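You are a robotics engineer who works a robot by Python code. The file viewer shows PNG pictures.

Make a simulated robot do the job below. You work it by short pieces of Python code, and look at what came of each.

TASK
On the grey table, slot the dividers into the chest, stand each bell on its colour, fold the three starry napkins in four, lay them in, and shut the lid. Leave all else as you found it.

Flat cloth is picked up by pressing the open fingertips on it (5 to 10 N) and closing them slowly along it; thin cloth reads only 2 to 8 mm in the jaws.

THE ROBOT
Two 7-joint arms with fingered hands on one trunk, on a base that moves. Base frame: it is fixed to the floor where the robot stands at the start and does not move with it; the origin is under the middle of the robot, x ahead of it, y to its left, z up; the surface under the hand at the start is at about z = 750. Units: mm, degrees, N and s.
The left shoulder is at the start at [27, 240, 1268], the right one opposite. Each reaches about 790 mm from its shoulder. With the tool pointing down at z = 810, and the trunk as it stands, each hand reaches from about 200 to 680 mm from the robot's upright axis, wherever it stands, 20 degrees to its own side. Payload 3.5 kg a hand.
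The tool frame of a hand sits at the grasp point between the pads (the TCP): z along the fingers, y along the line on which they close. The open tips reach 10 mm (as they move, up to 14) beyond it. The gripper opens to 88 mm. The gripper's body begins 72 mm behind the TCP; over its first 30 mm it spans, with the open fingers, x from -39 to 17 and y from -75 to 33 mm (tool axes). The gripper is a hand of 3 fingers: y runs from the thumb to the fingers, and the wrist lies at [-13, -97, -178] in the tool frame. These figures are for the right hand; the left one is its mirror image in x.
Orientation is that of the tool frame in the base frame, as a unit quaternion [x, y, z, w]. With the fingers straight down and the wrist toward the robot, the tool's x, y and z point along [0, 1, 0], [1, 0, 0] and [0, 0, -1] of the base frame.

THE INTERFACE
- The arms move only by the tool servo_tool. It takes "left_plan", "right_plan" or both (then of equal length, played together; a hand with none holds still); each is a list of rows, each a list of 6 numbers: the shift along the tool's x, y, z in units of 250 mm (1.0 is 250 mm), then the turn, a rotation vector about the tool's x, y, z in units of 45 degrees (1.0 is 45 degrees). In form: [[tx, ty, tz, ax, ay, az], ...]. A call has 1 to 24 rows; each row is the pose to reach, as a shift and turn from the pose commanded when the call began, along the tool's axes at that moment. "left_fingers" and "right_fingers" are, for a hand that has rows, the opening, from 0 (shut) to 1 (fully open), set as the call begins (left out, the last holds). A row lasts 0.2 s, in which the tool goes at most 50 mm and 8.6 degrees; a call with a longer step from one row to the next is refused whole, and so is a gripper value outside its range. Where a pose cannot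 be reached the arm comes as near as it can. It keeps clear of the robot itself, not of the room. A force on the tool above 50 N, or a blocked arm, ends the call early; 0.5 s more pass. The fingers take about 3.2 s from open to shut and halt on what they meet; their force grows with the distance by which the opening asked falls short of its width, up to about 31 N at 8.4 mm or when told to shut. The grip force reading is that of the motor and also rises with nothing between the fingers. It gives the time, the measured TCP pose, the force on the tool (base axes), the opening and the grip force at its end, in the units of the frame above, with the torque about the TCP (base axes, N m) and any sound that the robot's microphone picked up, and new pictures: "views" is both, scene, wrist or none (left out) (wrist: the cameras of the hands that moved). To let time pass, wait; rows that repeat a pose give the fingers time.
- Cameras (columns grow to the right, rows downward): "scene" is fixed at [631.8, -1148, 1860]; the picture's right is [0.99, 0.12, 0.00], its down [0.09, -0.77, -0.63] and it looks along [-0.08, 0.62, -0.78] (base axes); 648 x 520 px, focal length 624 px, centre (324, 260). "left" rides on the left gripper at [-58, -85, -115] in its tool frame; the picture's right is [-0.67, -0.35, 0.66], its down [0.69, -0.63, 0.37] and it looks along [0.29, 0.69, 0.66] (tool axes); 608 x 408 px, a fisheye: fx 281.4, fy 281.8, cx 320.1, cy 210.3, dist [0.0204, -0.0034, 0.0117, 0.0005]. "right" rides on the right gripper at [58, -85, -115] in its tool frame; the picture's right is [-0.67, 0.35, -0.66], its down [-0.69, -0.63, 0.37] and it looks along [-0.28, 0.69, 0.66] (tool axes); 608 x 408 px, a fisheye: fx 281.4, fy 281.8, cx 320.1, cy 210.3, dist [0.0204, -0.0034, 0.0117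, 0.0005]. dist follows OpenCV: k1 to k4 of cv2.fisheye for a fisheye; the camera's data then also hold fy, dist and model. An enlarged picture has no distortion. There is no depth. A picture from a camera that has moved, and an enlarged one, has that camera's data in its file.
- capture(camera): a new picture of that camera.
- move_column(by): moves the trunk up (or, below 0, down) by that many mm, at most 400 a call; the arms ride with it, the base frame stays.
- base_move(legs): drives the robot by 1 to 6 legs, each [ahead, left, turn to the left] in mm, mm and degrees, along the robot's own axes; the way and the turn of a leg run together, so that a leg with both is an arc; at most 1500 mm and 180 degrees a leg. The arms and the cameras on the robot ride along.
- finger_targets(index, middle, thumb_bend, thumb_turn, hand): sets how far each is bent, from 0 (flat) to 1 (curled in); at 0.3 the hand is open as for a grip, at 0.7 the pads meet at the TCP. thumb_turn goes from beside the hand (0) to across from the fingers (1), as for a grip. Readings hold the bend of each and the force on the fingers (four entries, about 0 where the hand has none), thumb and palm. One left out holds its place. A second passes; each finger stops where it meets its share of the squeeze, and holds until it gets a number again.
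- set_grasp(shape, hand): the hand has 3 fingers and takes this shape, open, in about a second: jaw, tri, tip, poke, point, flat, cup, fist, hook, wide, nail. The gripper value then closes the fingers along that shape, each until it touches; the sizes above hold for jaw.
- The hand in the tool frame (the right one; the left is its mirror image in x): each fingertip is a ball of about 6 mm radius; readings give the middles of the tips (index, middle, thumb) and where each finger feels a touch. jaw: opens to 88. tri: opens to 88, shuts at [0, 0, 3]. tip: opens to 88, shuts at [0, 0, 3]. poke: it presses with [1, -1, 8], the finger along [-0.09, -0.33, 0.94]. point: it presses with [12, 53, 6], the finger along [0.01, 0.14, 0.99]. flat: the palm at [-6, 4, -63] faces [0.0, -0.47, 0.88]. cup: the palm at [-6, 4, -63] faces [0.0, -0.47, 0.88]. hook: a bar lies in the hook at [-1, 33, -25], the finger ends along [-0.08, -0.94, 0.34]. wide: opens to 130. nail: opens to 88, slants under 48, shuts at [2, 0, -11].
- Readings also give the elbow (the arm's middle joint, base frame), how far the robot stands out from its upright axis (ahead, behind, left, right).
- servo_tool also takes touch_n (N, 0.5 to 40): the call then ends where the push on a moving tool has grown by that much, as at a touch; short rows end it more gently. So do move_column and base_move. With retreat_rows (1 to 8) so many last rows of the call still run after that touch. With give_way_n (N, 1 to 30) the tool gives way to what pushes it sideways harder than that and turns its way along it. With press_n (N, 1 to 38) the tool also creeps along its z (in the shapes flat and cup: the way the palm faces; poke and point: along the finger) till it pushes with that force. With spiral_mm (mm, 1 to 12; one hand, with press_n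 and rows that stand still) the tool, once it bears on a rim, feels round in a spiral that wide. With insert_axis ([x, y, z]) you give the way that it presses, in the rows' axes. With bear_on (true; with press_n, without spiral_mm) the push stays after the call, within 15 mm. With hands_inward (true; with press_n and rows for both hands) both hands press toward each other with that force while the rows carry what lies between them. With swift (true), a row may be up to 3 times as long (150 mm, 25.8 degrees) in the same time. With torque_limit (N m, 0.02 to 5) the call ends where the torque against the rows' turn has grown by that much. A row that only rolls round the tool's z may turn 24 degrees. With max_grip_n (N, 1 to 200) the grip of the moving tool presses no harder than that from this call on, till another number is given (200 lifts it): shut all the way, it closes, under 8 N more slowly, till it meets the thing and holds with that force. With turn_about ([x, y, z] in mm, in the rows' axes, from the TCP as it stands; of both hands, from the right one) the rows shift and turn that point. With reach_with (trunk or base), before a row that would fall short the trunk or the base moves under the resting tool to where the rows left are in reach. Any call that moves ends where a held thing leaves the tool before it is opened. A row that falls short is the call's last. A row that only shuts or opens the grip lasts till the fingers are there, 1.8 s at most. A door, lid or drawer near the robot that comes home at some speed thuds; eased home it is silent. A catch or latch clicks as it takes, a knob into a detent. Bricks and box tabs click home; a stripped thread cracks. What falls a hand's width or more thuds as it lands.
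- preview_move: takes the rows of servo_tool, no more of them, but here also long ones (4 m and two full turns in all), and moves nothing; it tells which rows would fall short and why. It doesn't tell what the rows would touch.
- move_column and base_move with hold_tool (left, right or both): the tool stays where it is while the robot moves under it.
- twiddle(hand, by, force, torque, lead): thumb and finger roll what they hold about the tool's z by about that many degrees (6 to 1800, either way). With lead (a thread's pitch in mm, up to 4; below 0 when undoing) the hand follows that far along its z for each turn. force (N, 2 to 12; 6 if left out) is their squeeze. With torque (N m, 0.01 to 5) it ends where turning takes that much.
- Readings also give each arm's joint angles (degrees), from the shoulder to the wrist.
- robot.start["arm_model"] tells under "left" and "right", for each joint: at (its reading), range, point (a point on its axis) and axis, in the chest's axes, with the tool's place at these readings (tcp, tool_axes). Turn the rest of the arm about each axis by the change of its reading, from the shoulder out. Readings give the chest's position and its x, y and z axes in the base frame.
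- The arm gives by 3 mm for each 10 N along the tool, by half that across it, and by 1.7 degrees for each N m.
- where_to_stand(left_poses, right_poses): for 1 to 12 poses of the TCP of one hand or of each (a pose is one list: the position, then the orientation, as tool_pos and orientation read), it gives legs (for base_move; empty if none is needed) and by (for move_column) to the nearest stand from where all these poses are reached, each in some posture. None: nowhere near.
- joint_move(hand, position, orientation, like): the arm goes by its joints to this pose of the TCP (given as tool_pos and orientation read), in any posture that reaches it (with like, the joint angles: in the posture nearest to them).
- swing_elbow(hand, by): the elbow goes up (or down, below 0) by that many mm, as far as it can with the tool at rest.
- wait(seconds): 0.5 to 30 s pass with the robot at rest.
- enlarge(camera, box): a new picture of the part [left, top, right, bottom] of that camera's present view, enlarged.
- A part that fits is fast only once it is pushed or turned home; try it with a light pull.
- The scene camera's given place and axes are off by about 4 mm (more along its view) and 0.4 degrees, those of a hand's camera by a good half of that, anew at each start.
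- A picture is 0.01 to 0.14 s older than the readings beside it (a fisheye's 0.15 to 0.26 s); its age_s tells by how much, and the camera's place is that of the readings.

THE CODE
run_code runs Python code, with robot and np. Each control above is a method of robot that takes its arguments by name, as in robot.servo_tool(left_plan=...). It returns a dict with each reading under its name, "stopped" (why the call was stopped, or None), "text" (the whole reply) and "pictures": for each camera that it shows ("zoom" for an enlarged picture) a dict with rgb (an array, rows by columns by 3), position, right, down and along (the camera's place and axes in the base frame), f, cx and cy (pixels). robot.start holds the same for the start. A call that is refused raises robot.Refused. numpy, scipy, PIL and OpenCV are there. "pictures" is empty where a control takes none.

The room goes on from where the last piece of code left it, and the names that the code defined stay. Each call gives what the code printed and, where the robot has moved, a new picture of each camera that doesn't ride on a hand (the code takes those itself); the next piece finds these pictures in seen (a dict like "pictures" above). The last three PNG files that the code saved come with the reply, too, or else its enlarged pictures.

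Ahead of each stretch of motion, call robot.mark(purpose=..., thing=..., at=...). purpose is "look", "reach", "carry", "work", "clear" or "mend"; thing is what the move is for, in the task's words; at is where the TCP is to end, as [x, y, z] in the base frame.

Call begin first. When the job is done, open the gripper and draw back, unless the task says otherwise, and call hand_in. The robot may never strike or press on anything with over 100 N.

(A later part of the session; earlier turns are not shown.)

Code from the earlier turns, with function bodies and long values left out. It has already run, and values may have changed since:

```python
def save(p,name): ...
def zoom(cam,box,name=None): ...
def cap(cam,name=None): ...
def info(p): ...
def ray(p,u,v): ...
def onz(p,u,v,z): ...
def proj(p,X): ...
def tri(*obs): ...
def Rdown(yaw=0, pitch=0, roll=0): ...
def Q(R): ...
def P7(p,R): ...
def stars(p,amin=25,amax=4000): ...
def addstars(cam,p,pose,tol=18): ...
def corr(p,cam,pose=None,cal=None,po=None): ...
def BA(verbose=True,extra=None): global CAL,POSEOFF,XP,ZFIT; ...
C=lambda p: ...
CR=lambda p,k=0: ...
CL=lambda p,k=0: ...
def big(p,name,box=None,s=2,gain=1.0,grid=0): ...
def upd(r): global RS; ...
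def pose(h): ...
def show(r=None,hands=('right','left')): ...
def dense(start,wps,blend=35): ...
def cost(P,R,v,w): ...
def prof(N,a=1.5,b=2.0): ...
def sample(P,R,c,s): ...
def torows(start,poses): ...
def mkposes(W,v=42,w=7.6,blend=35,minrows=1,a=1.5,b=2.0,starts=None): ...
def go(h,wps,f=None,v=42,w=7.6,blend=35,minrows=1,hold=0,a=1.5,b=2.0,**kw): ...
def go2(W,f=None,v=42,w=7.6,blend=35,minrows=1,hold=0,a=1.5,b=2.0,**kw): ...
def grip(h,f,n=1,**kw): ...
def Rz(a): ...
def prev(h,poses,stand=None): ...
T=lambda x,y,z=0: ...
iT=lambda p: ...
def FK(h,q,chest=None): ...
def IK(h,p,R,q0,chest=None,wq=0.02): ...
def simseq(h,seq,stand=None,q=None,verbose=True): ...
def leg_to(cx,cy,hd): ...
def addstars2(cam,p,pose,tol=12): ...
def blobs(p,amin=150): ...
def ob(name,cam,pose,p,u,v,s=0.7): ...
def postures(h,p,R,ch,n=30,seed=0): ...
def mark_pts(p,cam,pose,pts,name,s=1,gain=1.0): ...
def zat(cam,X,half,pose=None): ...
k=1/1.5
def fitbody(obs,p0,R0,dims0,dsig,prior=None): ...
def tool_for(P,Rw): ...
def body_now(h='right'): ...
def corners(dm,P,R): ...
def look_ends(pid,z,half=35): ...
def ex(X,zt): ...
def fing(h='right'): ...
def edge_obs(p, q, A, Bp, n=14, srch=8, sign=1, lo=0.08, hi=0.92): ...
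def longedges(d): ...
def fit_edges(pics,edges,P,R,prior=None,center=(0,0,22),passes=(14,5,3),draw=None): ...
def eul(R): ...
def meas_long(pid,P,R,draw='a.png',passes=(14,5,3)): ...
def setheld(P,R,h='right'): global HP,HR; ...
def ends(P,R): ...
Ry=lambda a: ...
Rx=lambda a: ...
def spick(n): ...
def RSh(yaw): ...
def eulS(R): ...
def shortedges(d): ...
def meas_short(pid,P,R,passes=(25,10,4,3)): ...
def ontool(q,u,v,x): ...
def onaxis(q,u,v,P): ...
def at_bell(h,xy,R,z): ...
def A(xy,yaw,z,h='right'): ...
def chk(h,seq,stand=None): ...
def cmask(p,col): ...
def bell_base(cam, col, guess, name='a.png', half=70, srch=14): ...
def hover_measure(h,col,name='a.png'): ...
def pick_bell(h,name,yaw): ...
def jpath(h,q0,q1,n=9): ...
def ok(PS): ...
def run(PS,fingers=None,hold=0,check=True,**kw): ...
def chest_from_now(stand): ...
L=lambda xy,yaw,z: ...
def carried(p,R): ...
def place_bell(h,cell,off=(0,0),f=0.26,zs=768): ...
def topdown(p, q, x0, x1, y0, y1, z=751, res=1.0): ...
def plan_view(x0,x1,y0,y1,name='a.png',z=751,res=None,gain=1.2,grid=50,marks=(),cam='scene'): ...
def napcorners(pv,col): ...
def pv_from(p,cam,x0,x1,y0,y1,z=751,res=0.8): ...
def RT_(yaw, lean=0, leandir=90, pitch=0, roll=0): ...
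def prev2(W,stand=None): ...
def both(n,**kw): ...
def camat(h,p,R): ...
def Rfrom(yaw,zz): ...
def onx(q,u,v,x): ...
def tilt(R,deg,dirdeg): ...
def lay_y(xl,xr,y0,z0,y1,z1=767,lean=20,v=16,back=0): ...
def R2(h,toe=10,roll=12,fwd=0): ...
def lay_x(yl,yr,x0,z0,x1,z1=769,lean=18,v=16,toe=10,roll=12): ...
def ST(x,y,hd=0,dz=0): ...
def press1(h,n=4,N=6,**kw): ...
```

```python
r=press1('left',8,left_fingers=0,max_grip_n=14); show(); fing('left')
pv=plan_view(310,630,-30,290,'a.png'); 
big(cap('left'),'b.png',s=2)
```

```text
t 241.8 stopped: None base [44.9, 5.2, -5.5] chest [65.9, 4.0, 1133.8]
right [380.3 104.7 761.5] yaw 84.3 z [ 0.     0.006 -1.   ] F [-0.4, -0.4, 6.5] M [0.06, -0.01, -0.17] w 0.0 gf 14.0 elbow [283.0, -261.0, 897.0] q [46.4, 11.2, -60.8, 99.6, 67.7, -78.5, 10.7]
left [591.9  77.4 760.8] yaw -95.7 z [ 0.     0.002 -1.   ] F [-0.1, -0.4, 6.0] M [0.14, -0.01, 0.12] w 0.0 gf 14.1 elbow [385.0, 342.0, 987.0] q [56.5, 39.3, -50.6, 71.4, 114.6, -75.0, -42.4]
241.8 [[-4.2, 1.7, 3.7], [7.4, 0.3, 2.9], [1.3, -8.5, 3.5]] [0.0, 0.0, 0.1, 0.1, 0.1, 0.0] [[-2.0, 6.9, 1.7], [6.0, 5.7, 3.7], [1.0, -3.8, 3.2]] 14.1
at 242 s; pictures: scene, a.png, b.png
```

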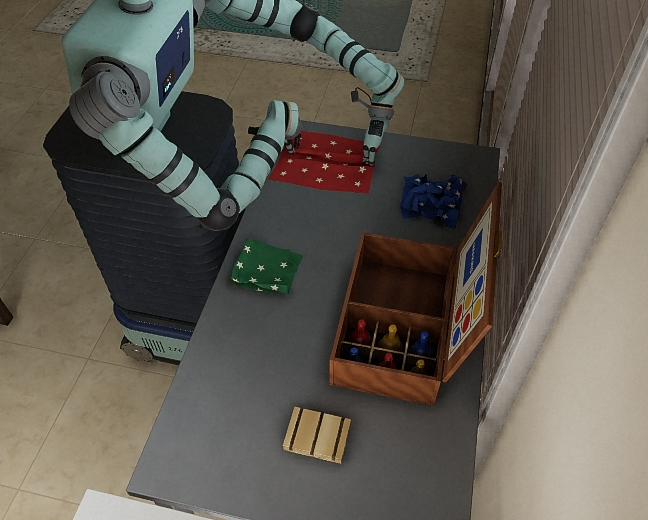

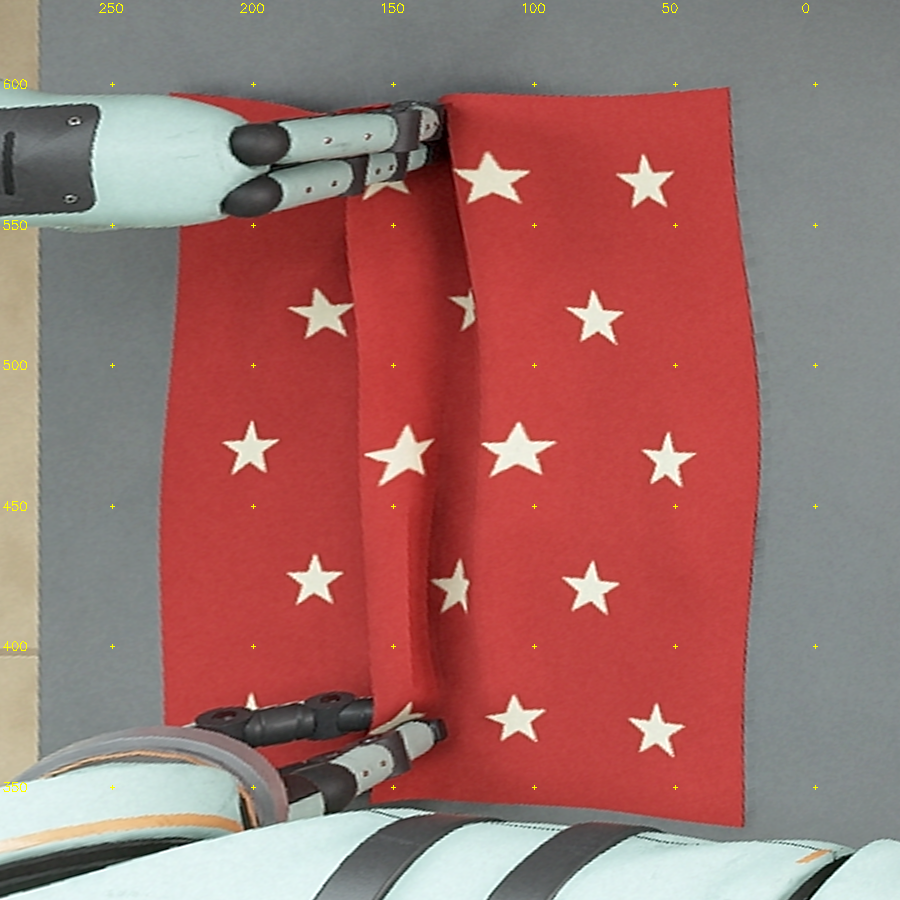

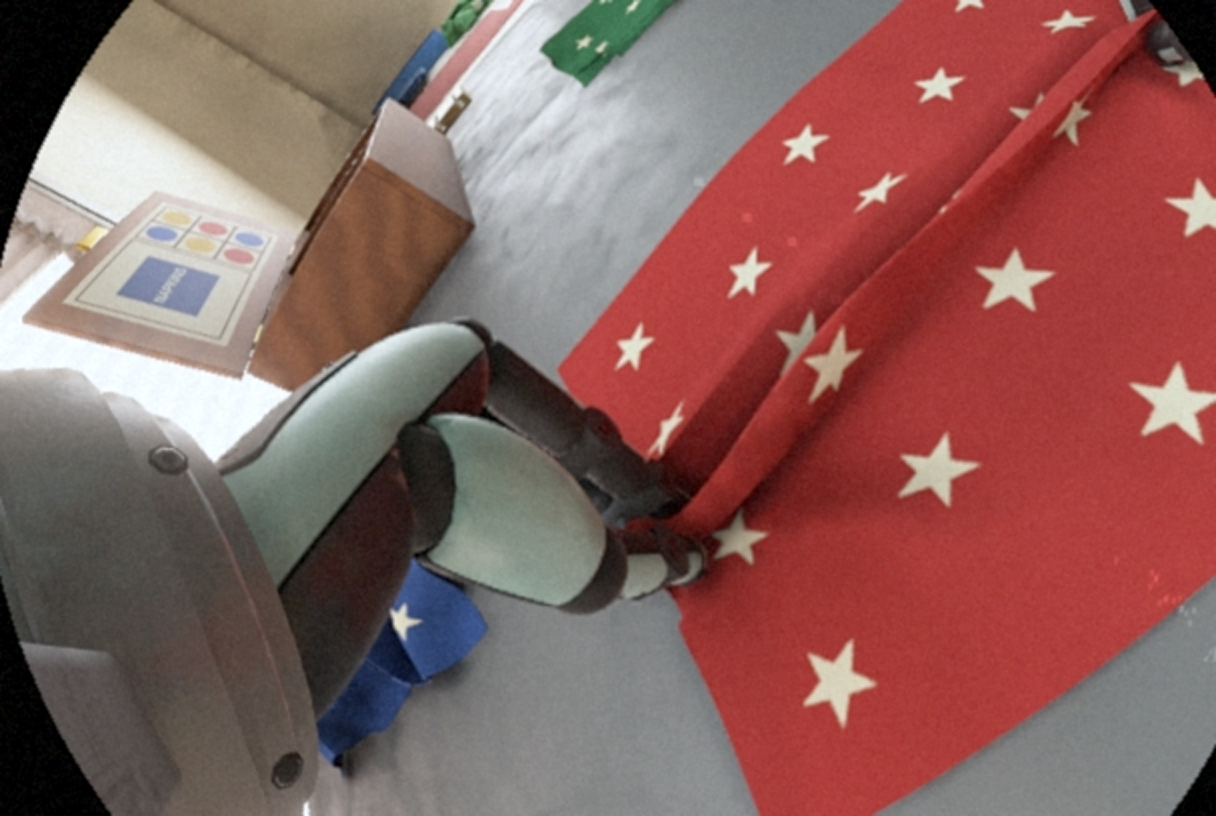

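```python
robot.mark(purpose='work',thing='red napkin',at=T(368,118,897).tolist())
go2({'left':[(T(581,136,830),RT_(-90)),(T(581,118,897),RT_(-90))],'right':[(T(368.5,140,830),RT_(90)),(T(368.5,118,897),RT_(90))]},v=24,hold=2); show()
pl=cap('left'); pr=cap('right'); ps=zoom('scene',[255,85,405,215])
big(pl,'a.png',s=2,grid=50); big(pr,'b.png',s=2,grid=50); big(ps,'c.png',s=1.5,grid=50)
```

```text
t 243.8 stopped: None base [44.9, 5.2, -5.5] chest [67.7, 4.1, 1133.4]
right [379.5  80.8 895.1] yaw 84.3 z [-0.002 -0.004 -1.   ] F [-0.8, -0.1, -0.5] M [0.15, -0.38, -0.33] w 0.0 gf 13.6 elbow [343.0, -278.0, 962.0] q [61.0, 17.0, -53.9, 115.5, 86.5, -95.1, 31.7]
left [590.7  60.4 894.4] yaw -95.7 z [-0.002  0.002 -1.   ] F [-0.7, 1.0, -0.3] M [-0.34, -0.17, 0.06] w 0.0 gf 13.9 elbow [408.0, 359.0, 1053.0] q [67.6, 47.1, -49.8, 84.4, 122.8, -83.3, -24.1]
at 244 s; pictures: scene, a.png, b.png, c.png
```

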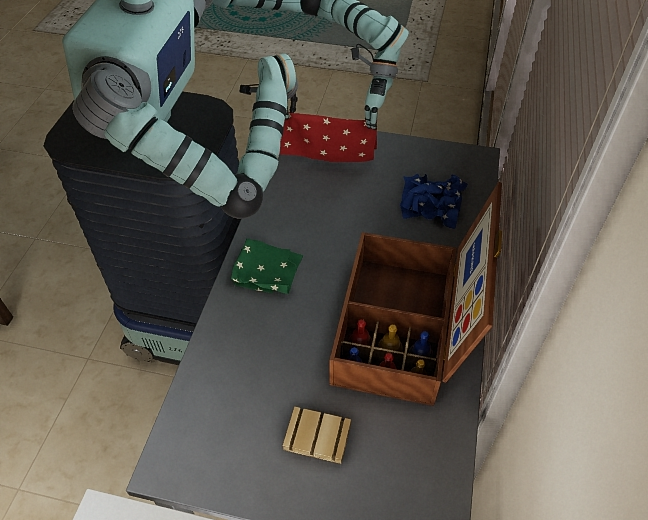

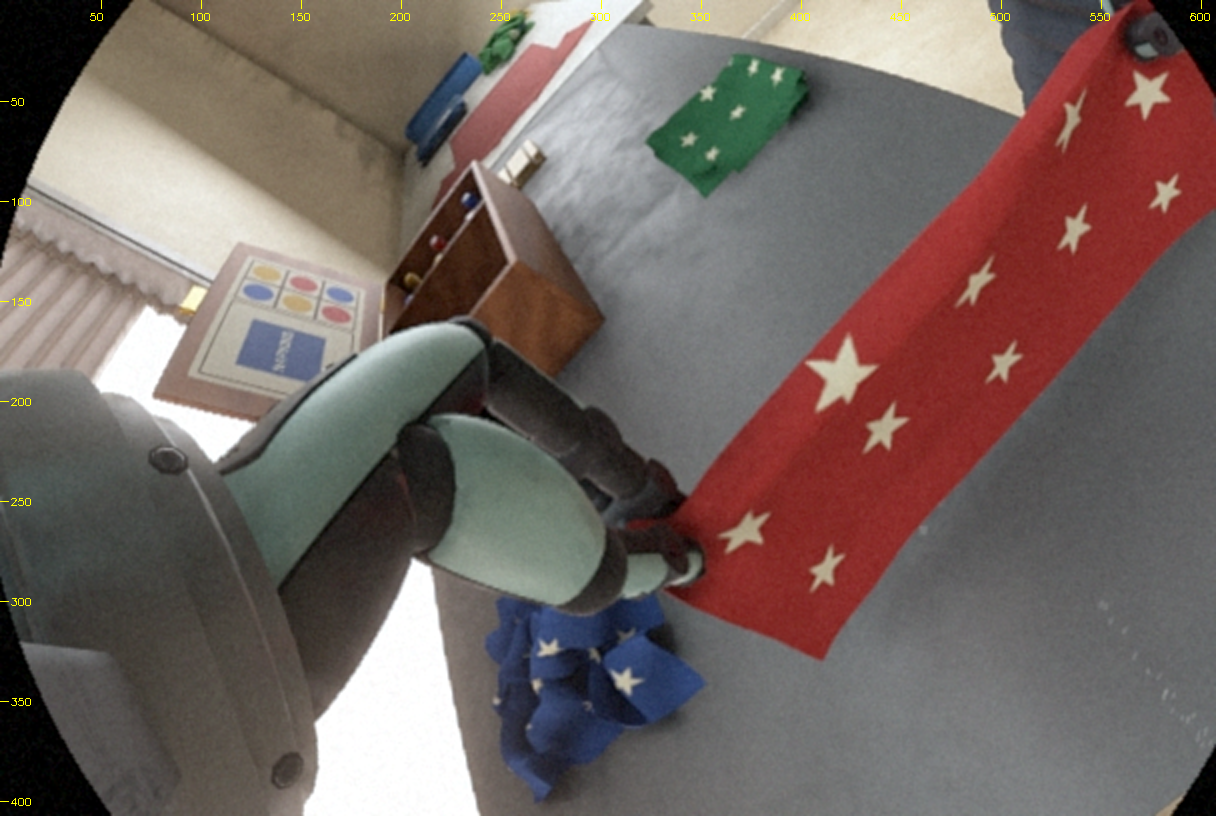

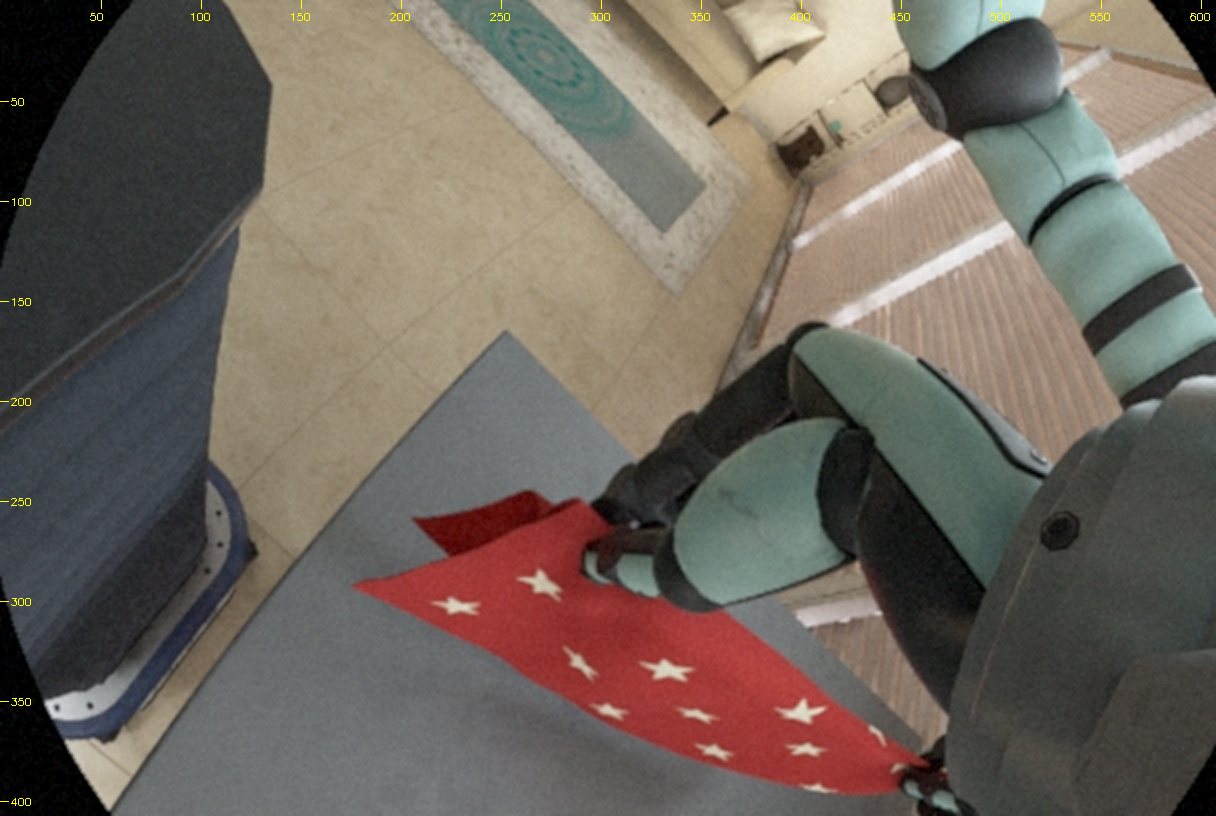

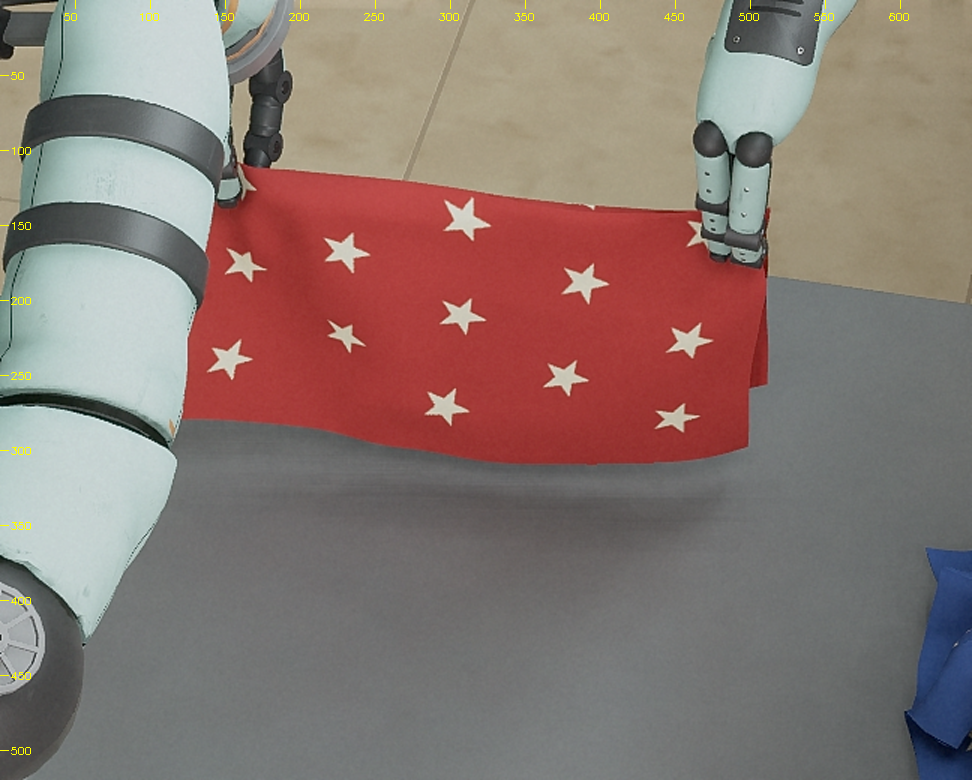

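```python
ql,qr,qs=corr(pl,'left'),corr(pr,'right'),corr(ps,'scene')
def tr(*a):
    X,e=tri(*a); return iT(X).round(),e
for n,b,c in [('r1 81',(540,584),(245,265)),('r1 32',(457,606),(228,360)),('r2 105',(665,669),(345,253)),('r2 56',(580,662),(345,335)),('r3 130',(800,711),(465,218)),('r3 81',(697,714),(462,315)),('r3 32',(609,710),(446,407)),('r4 105',(804,749),(585,283)),('r4 56',(713,751),(565,378)),('r5 32',(818,787),(677,417))]:
    print(n,tr((qr,b[0]/2,b[1]/2),(qs,c[0]*k,c[1]*k)))
print('far +y corner',tr((ql,825/2,659/2),(qs,767*k,384*k)))
for z in (760,770,780,790): print(z,'near -y',iT(onz(qr,176,292.5,z)).round(),'near +y',iT(onz(qr,206.5,259,z)).round(),'far -y',iT(onz(qs,749*k,446*k,z)).round(),'mid -y',iT(onz(qs,460*k,461*k,z)).round(),'Ledge',[iT(onz(ql,u/2,v/2,z)).round() for u,v in ((920,525),(1070,365),(1210,215))])
```

```text
r1 81 (array([377., 113., 851.]), [0.8, 0.8])
r1 32 (array([370., 104., 806.]), [0.5, 0.5])
r2 105 (array([423., 106., 871.]), [0.3, 0.3])
r2 56 (array([420., 110., 823.]), [0.8, 0.8])
r3 130 (array([472., 113., 892.]), [0.2, 0.2])
r3 81 (array([471., 113., 842.]), [0.1, 0.1])
r3 32 (array([464., 111., 791.]), [0.4, 0.4])
r4 105 (array([522., 118., 863.]), [0.5, 0.5])
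r4 56 (array([515., 113., 815.]), [0.3, 0.3])
r5 32 (array([570., 105., 830.]), [15.3, 15.3])
far +y corner (array([596., 148., 798.]), [0.8, 0.8])
760 near -y [337.  94. 760.] near +y [341. 139. 760.] far -y [590. 150. 760.] mid -y [470. 113. 760.] Ledge [array([537., 117., 760.]), array([437., 113., 760.]), array([327., 120., 760.])]
770 near -y [336.  92. 770.] near +y [340. 135. 770.] far -y [592. 139. 770.] mid -y [472. 102. 770.] Ledge [array([536., 120., 770.]), array([440., 117., 770.]), array([334., 123., 770.])]
780 near -y [335.  90. 780.] near +y [338. 130. 780.] far -y [593. 127. 780.] mid -y [475.  92. 780.] Ledge [array([536., 123., 780.]), array([444., 120., 780.]), array([342., 126., 780.])]
790 near -y [334.  87. 790.] near +y [337. 126. 790.] far -y [595. 116. 790.] mid -y [477.  81. 790.] Ledge [array([535., 127., 790.]), array([447., 124., 790.]), array([350., 130., 790.])]
at 244 s; pictures: none, as the robot has not moved
```

```python
robot.mark(purpose='work',thing='red napkin',at=T(372,-38,775).tolist())
path=[(106,887,5,6),(73,880,12,12),(43,869,16,15),(8,846,19,20),(-26,790,22,10),(-38,775,22,0)]
W={h:[(T(x,y,z),RT_(yw,ln,-90),b) for y,z,ln,b in path] for h,x,yw in (('left',581,-90),('right',368.5,90))}
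go2(W,v=18,hold=2); show()
pv=plan_view(310,630,-110,210,'a.png',z=753); 
big(cap('left'),'b.png',s=2); big(cap('right'),'c.png',s=2)
```

```text
t 248.1 stopped: None base [44.9, 5.2, -5.5] chest [66.9, 2.2, 1133.6]
right [363.2 -74.8 774.3] yaw 84.3 z [ 0.038  0.374 -0.927] F [-2.7, -1.5, -2.0] M [0.56, -0.26, -0.45] w 0.0 gf 14.1 elbow [136.0, -412.0, 885.0] q [16.6, 37.9, -34.3, 117.8, 96.5, -65.8, -34.5]
left [573.7 -97.1 776.1] yaw -95.7 z [ 0.042  0.369 -0.928] F [-0.3, 0.6, -0.6] M [-0.26, -0.05, 0.25] w 0.0 gf 13.6 elbow [420.0, 156.0, 1034.0] q [79.1, 9.8, -67.8, 49.7, 101.6, -81.5, -15.1]
at 248 s; pictures: scene, a.png, b.png, c.png
```

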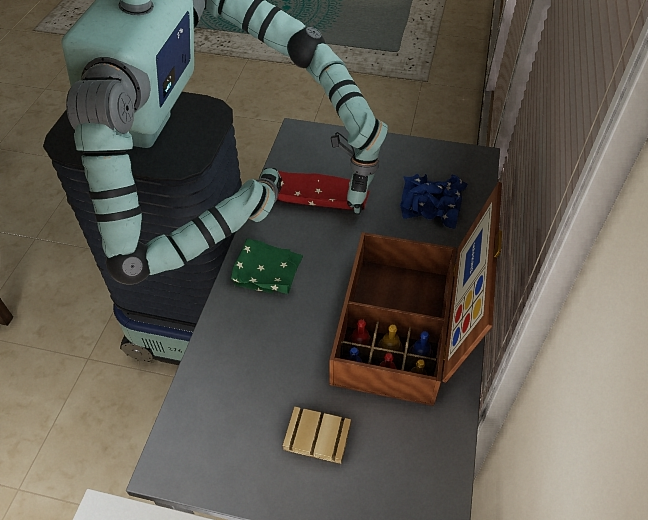

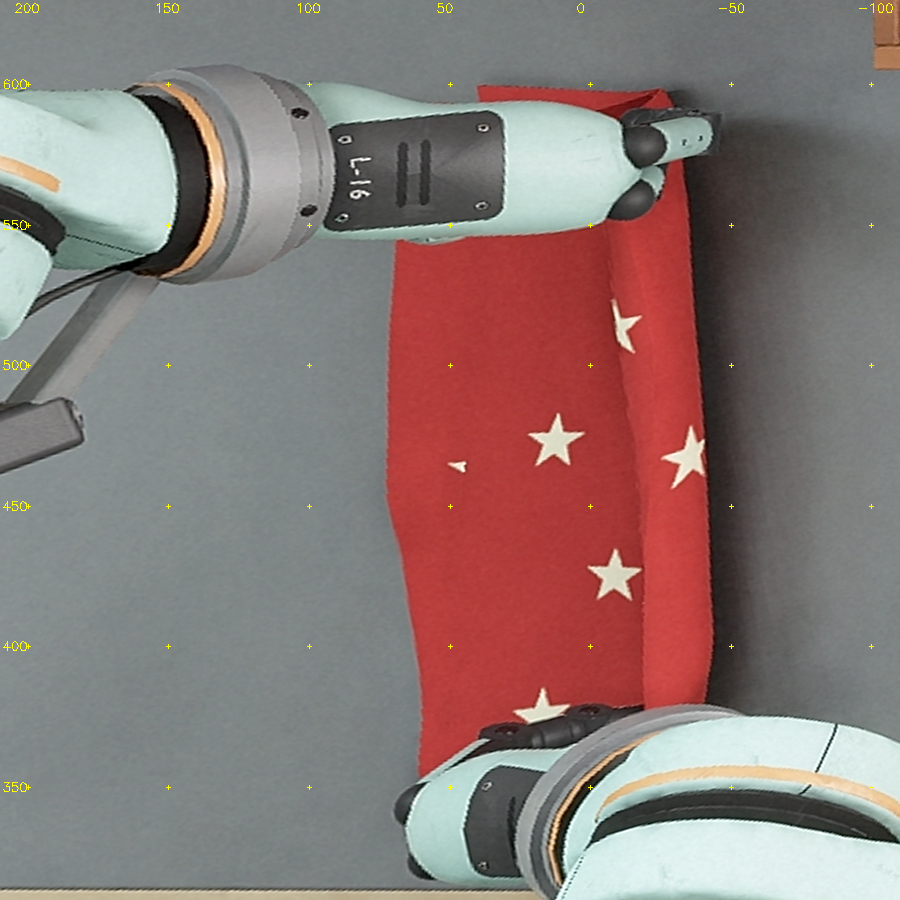

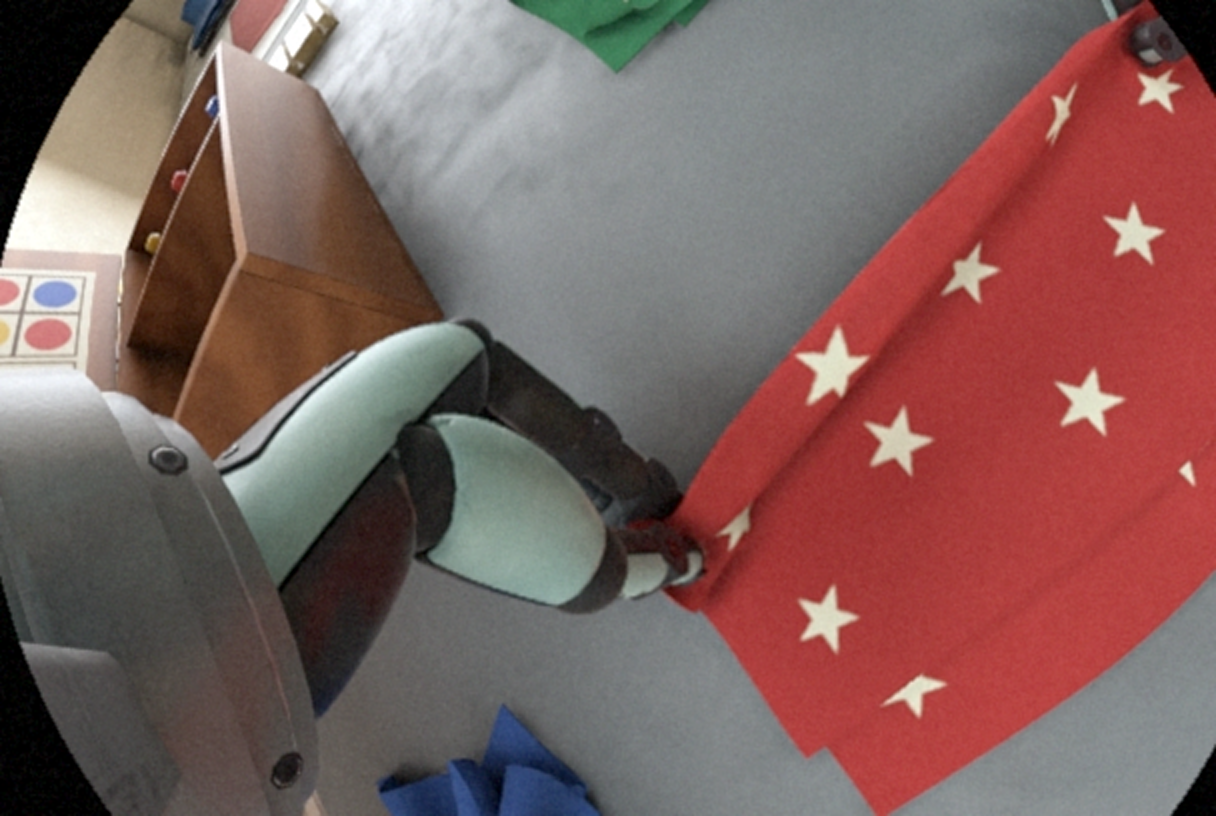

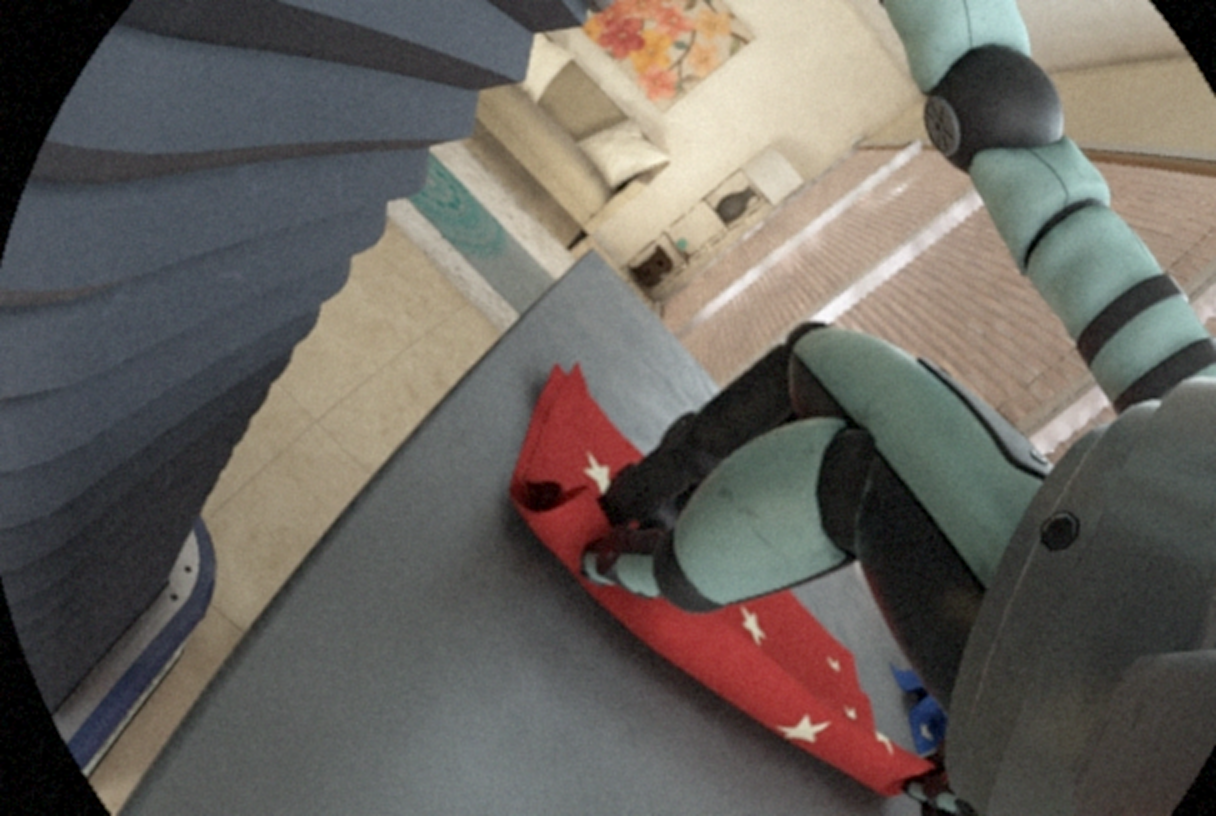

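```python
robot.mark(purpose='clear',thing='red napkin',at=T(368,-30,774).tolist())
go2({h:[(T(x,-30,774),RT_(yw,4,-90))] for h,x,yw in (('left',581,-90),('right',368.5,90))},f={'left':0.45,'right':0.45},minrows=6,hold=2); show()
pv=plan_view(310,630,-110,210,'a.png',z=753); 
big(cap('left'),'b.png',s=2); big(cap('right'),'c.png',s=2)
```

```text
t 249.9 stopped: None base [44.9, 5.2, -5.5] chest [67.0, 2.6, 1133.6]
right [363.3 -66.5 774.6] yaw 84.2 z [ 0.012  0.069 -0.998] F [-0.5, 0.5, 0.4] M [0.03, -0.25, -0.09] w 38.8 gf 0.1 elbow [195.0, -405.0, 899.0] q [28.5, 37.4, -44.3, 122.4, 81.7, -79.3, -5.5]
left [575.2 -87.  773.8] yaw -95.9 z [ 0.003  0.066 -0.998] F [0.8, 0.6, 0.9] M [-0.1, -0.21, 0.08] w 39.6 gf 0.0 elbow [415.0, 219.0, 1000.0] q [69.2, 18.8, -58.9, 60.5, 103.6, -71.0, -27.3]
at 250 s; pictures: scene, a.png, b.png, c.png
```

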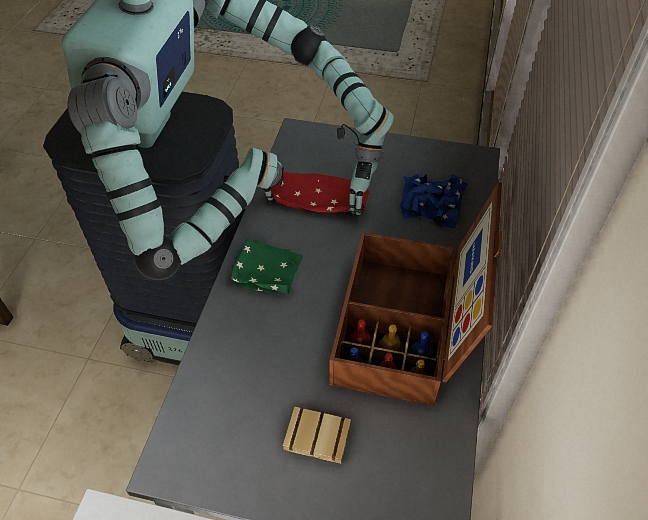

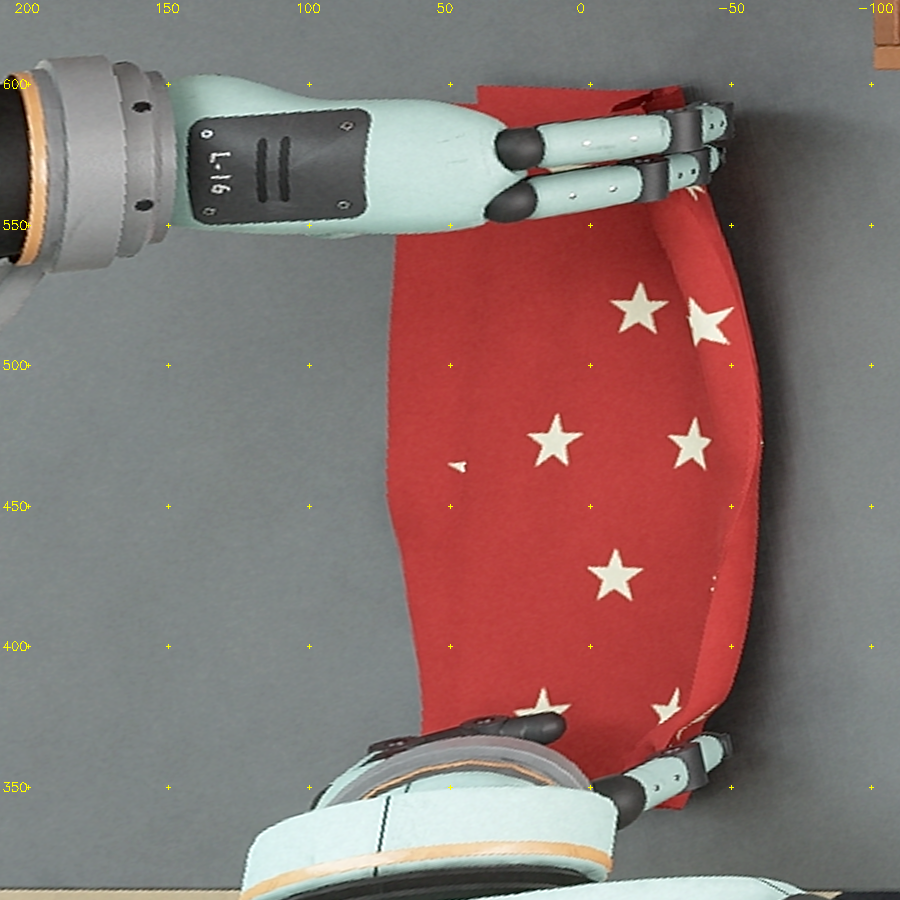

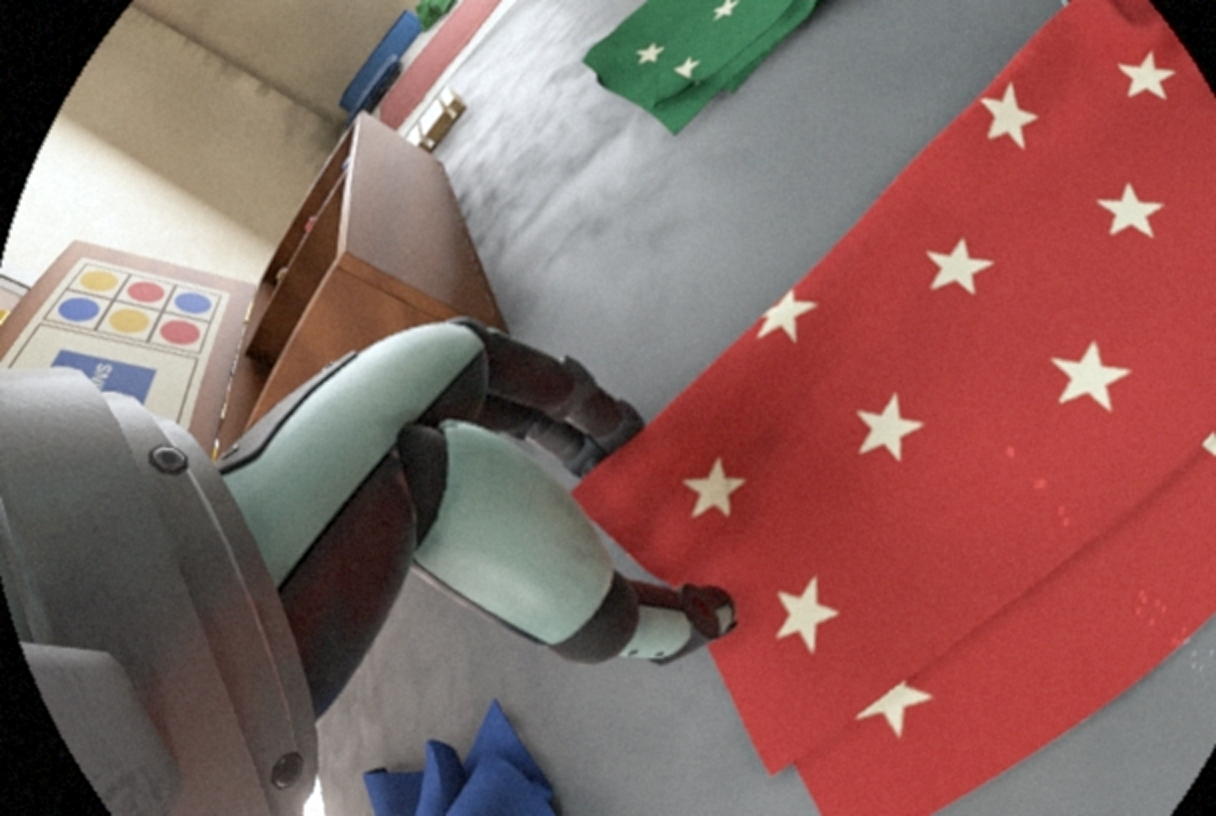

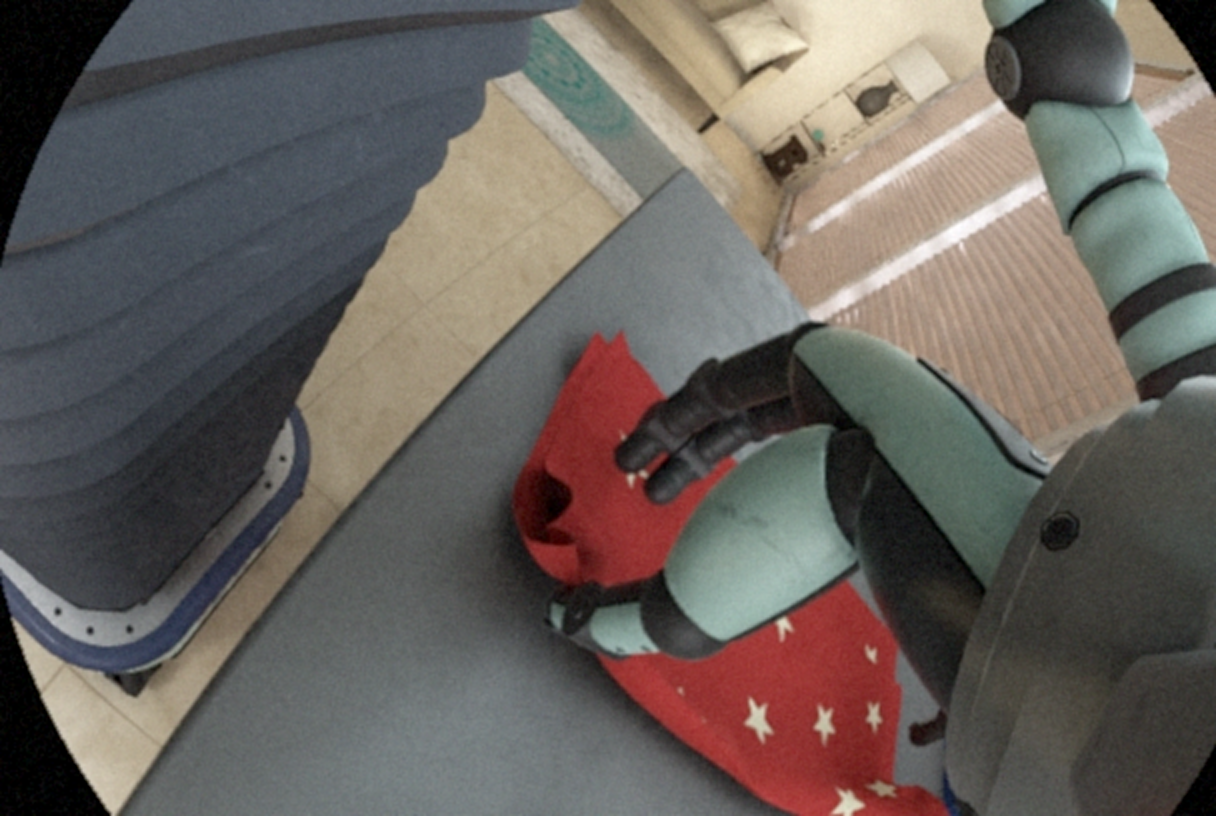

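```python
pl=cap('left'); pr=zoom('right',[235,150,335,310]); ql=corr(pl,'left'); qr=corr(pr,'right')
big(pr,'a.png',s=1.5,gain=1.6,grid=50)
p0=cap('right'); q0=corr(p0,'right')
print('near corners',iT(onz(q0,599/2,333/2,752)).round(),iT(onz(q0,623/2,330/2,752)).round())
print('far top',iT(onz(ql,772/2,774/2,752.5)).round(),'top edge',[iT(onz(ql,u/2,v/2,752.5)).round() for u,v in ((905,682),(1050,565),(1205,445))])
print('bottom edge',[iT(onz(ql,u/2,v/2,751.5)).round() for u,v in ((935,815),(1080,725),(1205,625))])
big(zoom('scene',[262,160,382,225]),'b.png',s=1.5,gain=1.3)
```

```text
near corners [337.  57. 752.] [345.  70. 752.]
far top [599.  38. 752.] top edge [array([556.,  37., 752.]), array([513.,  37., 752.]), array([466.,  44., 752.])]
bottom edge [array([568.,  69., 752.]), array([529.,  70., 752.]), array([494.,  72., 752.])]
at 250 s; pictures: a.png, b.png
```

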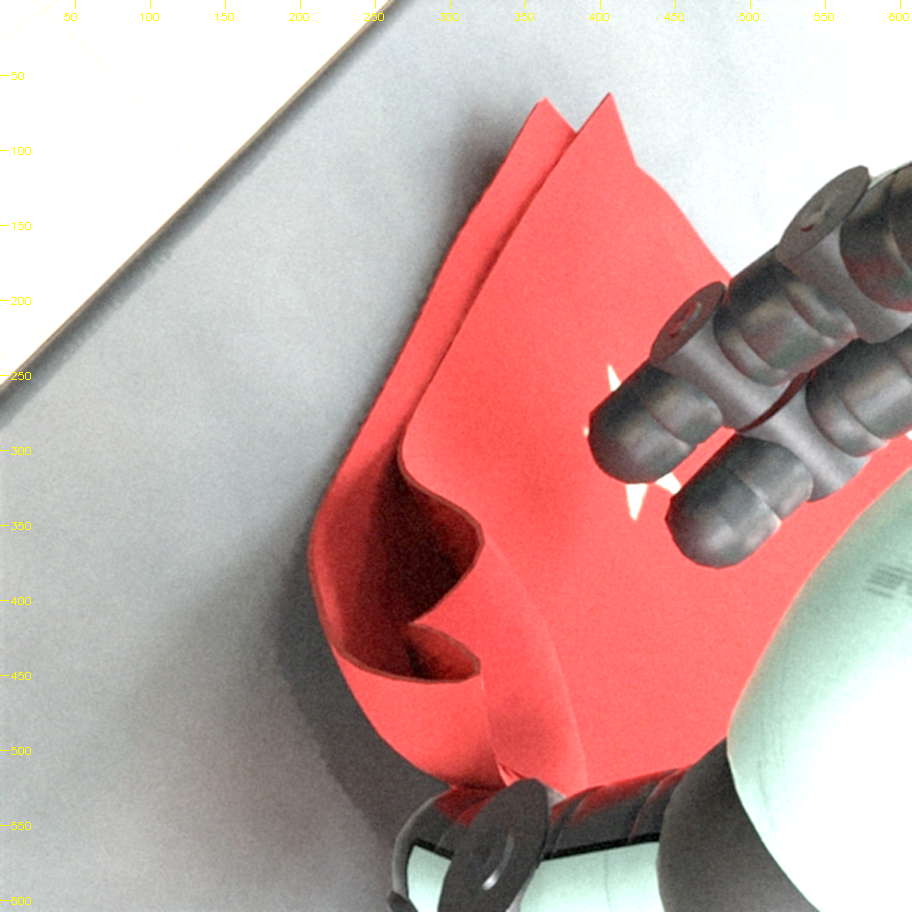

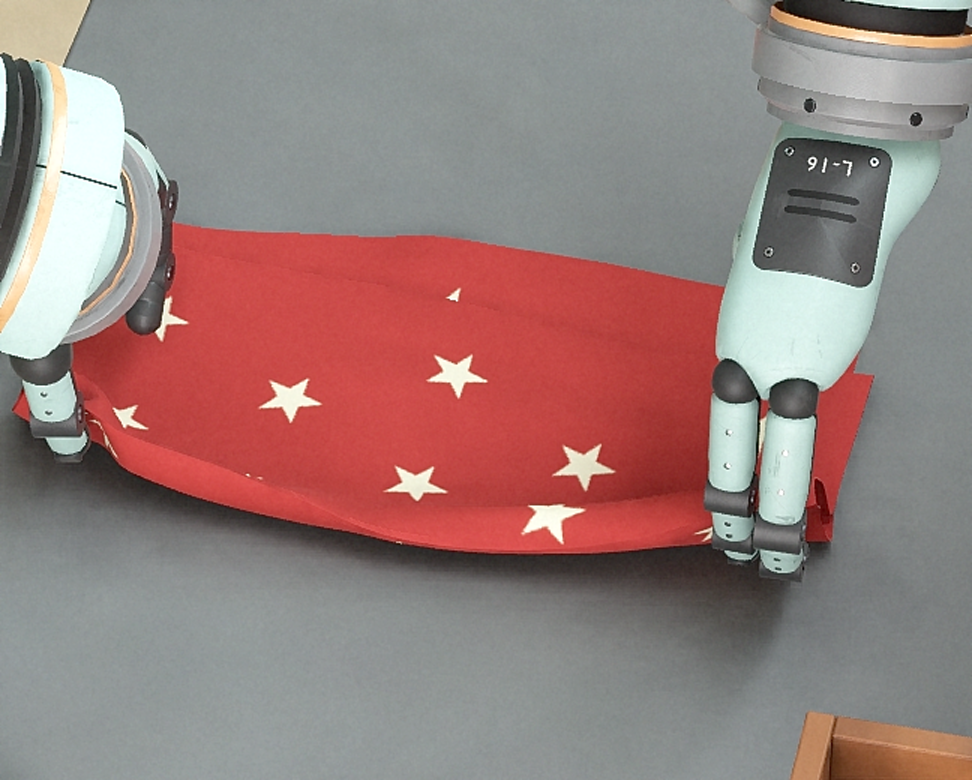

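```python
robot.mark(purpose='work',thing='red napkin',at=T(578,5,760).tolist())
go('left',[(T(579,-22,768),RT_(-90),4),(T(578,-11,762),RT_(-90))],v=8)
r=press1('left',3,N=5); show(hands=['left']); fing('left')
big(cap('left'),'a.png',s=2)
big(zoom('scene',[315,170,385,225]),'b.png',s=1.5,gain=1.3)
```

```text
t 252.0 stopped: None base [44.9, 5.2, -5.5] chest [66.2, 2.9, 1134.1]
left [573.9 -68.8 760.5] yaw -95.8 z [ 0.002  0.002 -1.   ] F [-0.3, 0.5, 6.7] M [-0.06, -0.22, -0.03] w 39.6 gf 0.0 elbow [409.0, 241.0, 988.0] q [65.4, 22.0, -58.1, 62.9, 105.3, -67.3, -32.9]
252.0 [[-5.0, 25.9, 3.8], [8.6, 26.7, 3.0], [-0.3, -26.4, 2.6]] [0.0, 0.1, 0.0, 0.0, 0.1, 0.0] [[-2.0, 6.9, 1.7], [6.0, 5.7, 3.7], [1.0, -3.8, 3.2]] 0.0
at 252 s; pictures: scene, a.png, b.png
```

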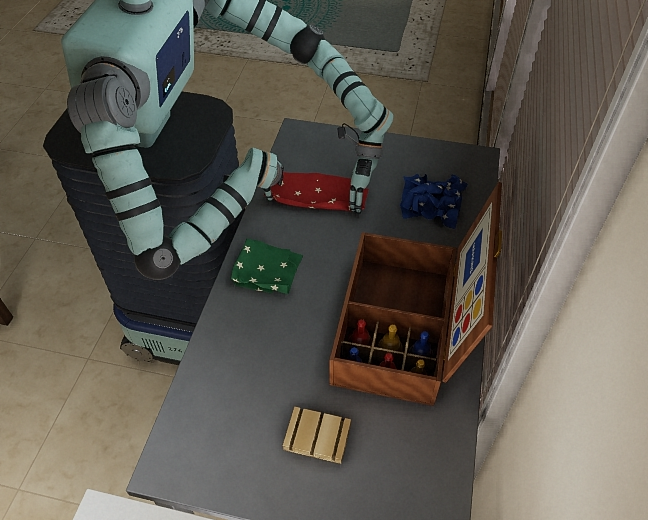

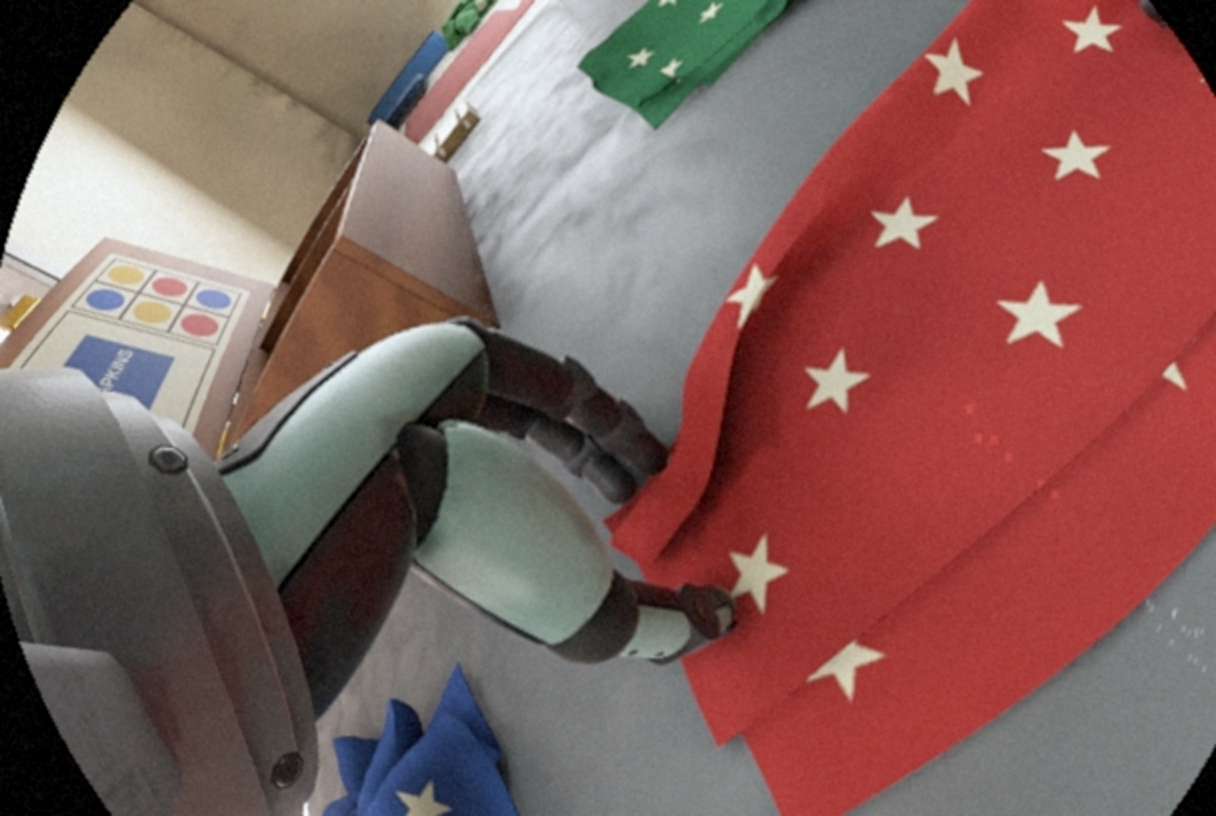

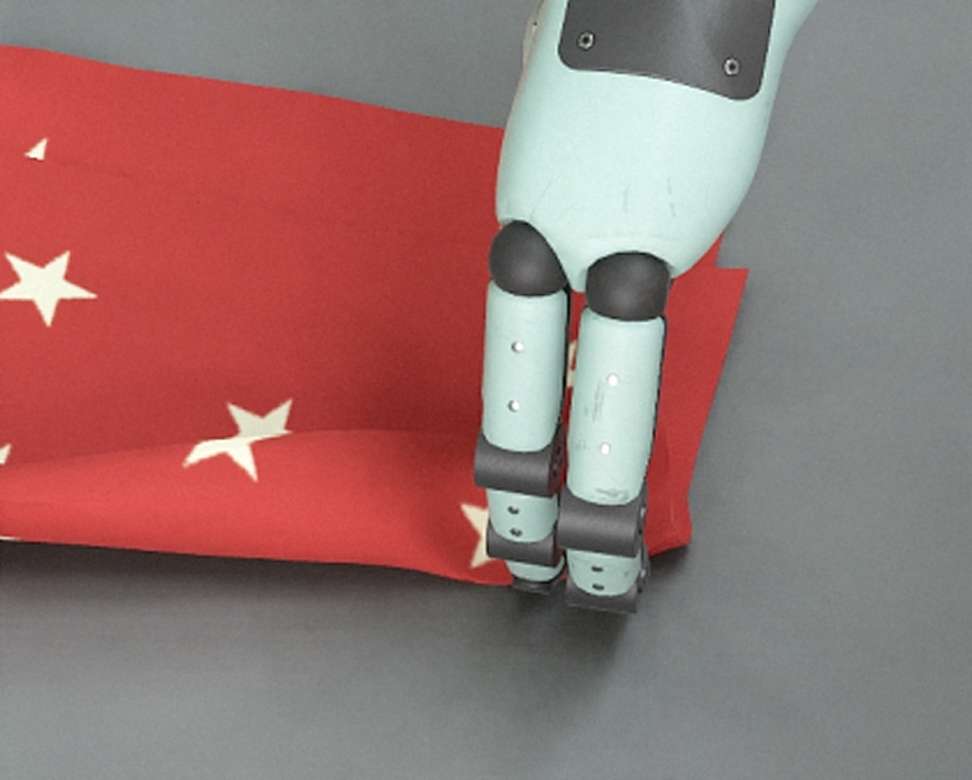

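```python
rows=[[0,-(17.5*(i+1)/6)/250,0,0,0,0] for i in range(6)]
r=upd(robot.servo_tool(left_plan=rows+[rows[-1]],left_fingers=0.82,press_n=5)); show(hands=['left']); fing('left')
big(cap('left'),'a.png',s=2)
pv=plan_view(310,630,-110,210,'b.png',z=753); 
```

```text
t 253.9 stopped: None base [44.9, 5.1, -5.5] chest [66.2, 2.6, 1134.1]
left [575.3 -53.2 760.2] yaw -95.7 z [ 0.002 -0.    -1.   ] F [0.7, -2.8, 7.0] M [-0.09, -0.1, 0.07] w 73.6 gf 0.1 elbow [407.0, 255.0, 986.0] q [64.2, 24.3, -57.5, 64.9, 106.0, -67.9, -33.5]
253.9 [[-5.1, 42.4, 3.1], [9.9, 43.8, 4.0], [-0.1, -41.0, 2.9]] [0.1, 4.0, 0.0, 0.0, 0.0, 0.1] [None, [7.6, 45.8, 9.7], None] 0.1
at 254 s; pictures: scene, a.png, b.png
```

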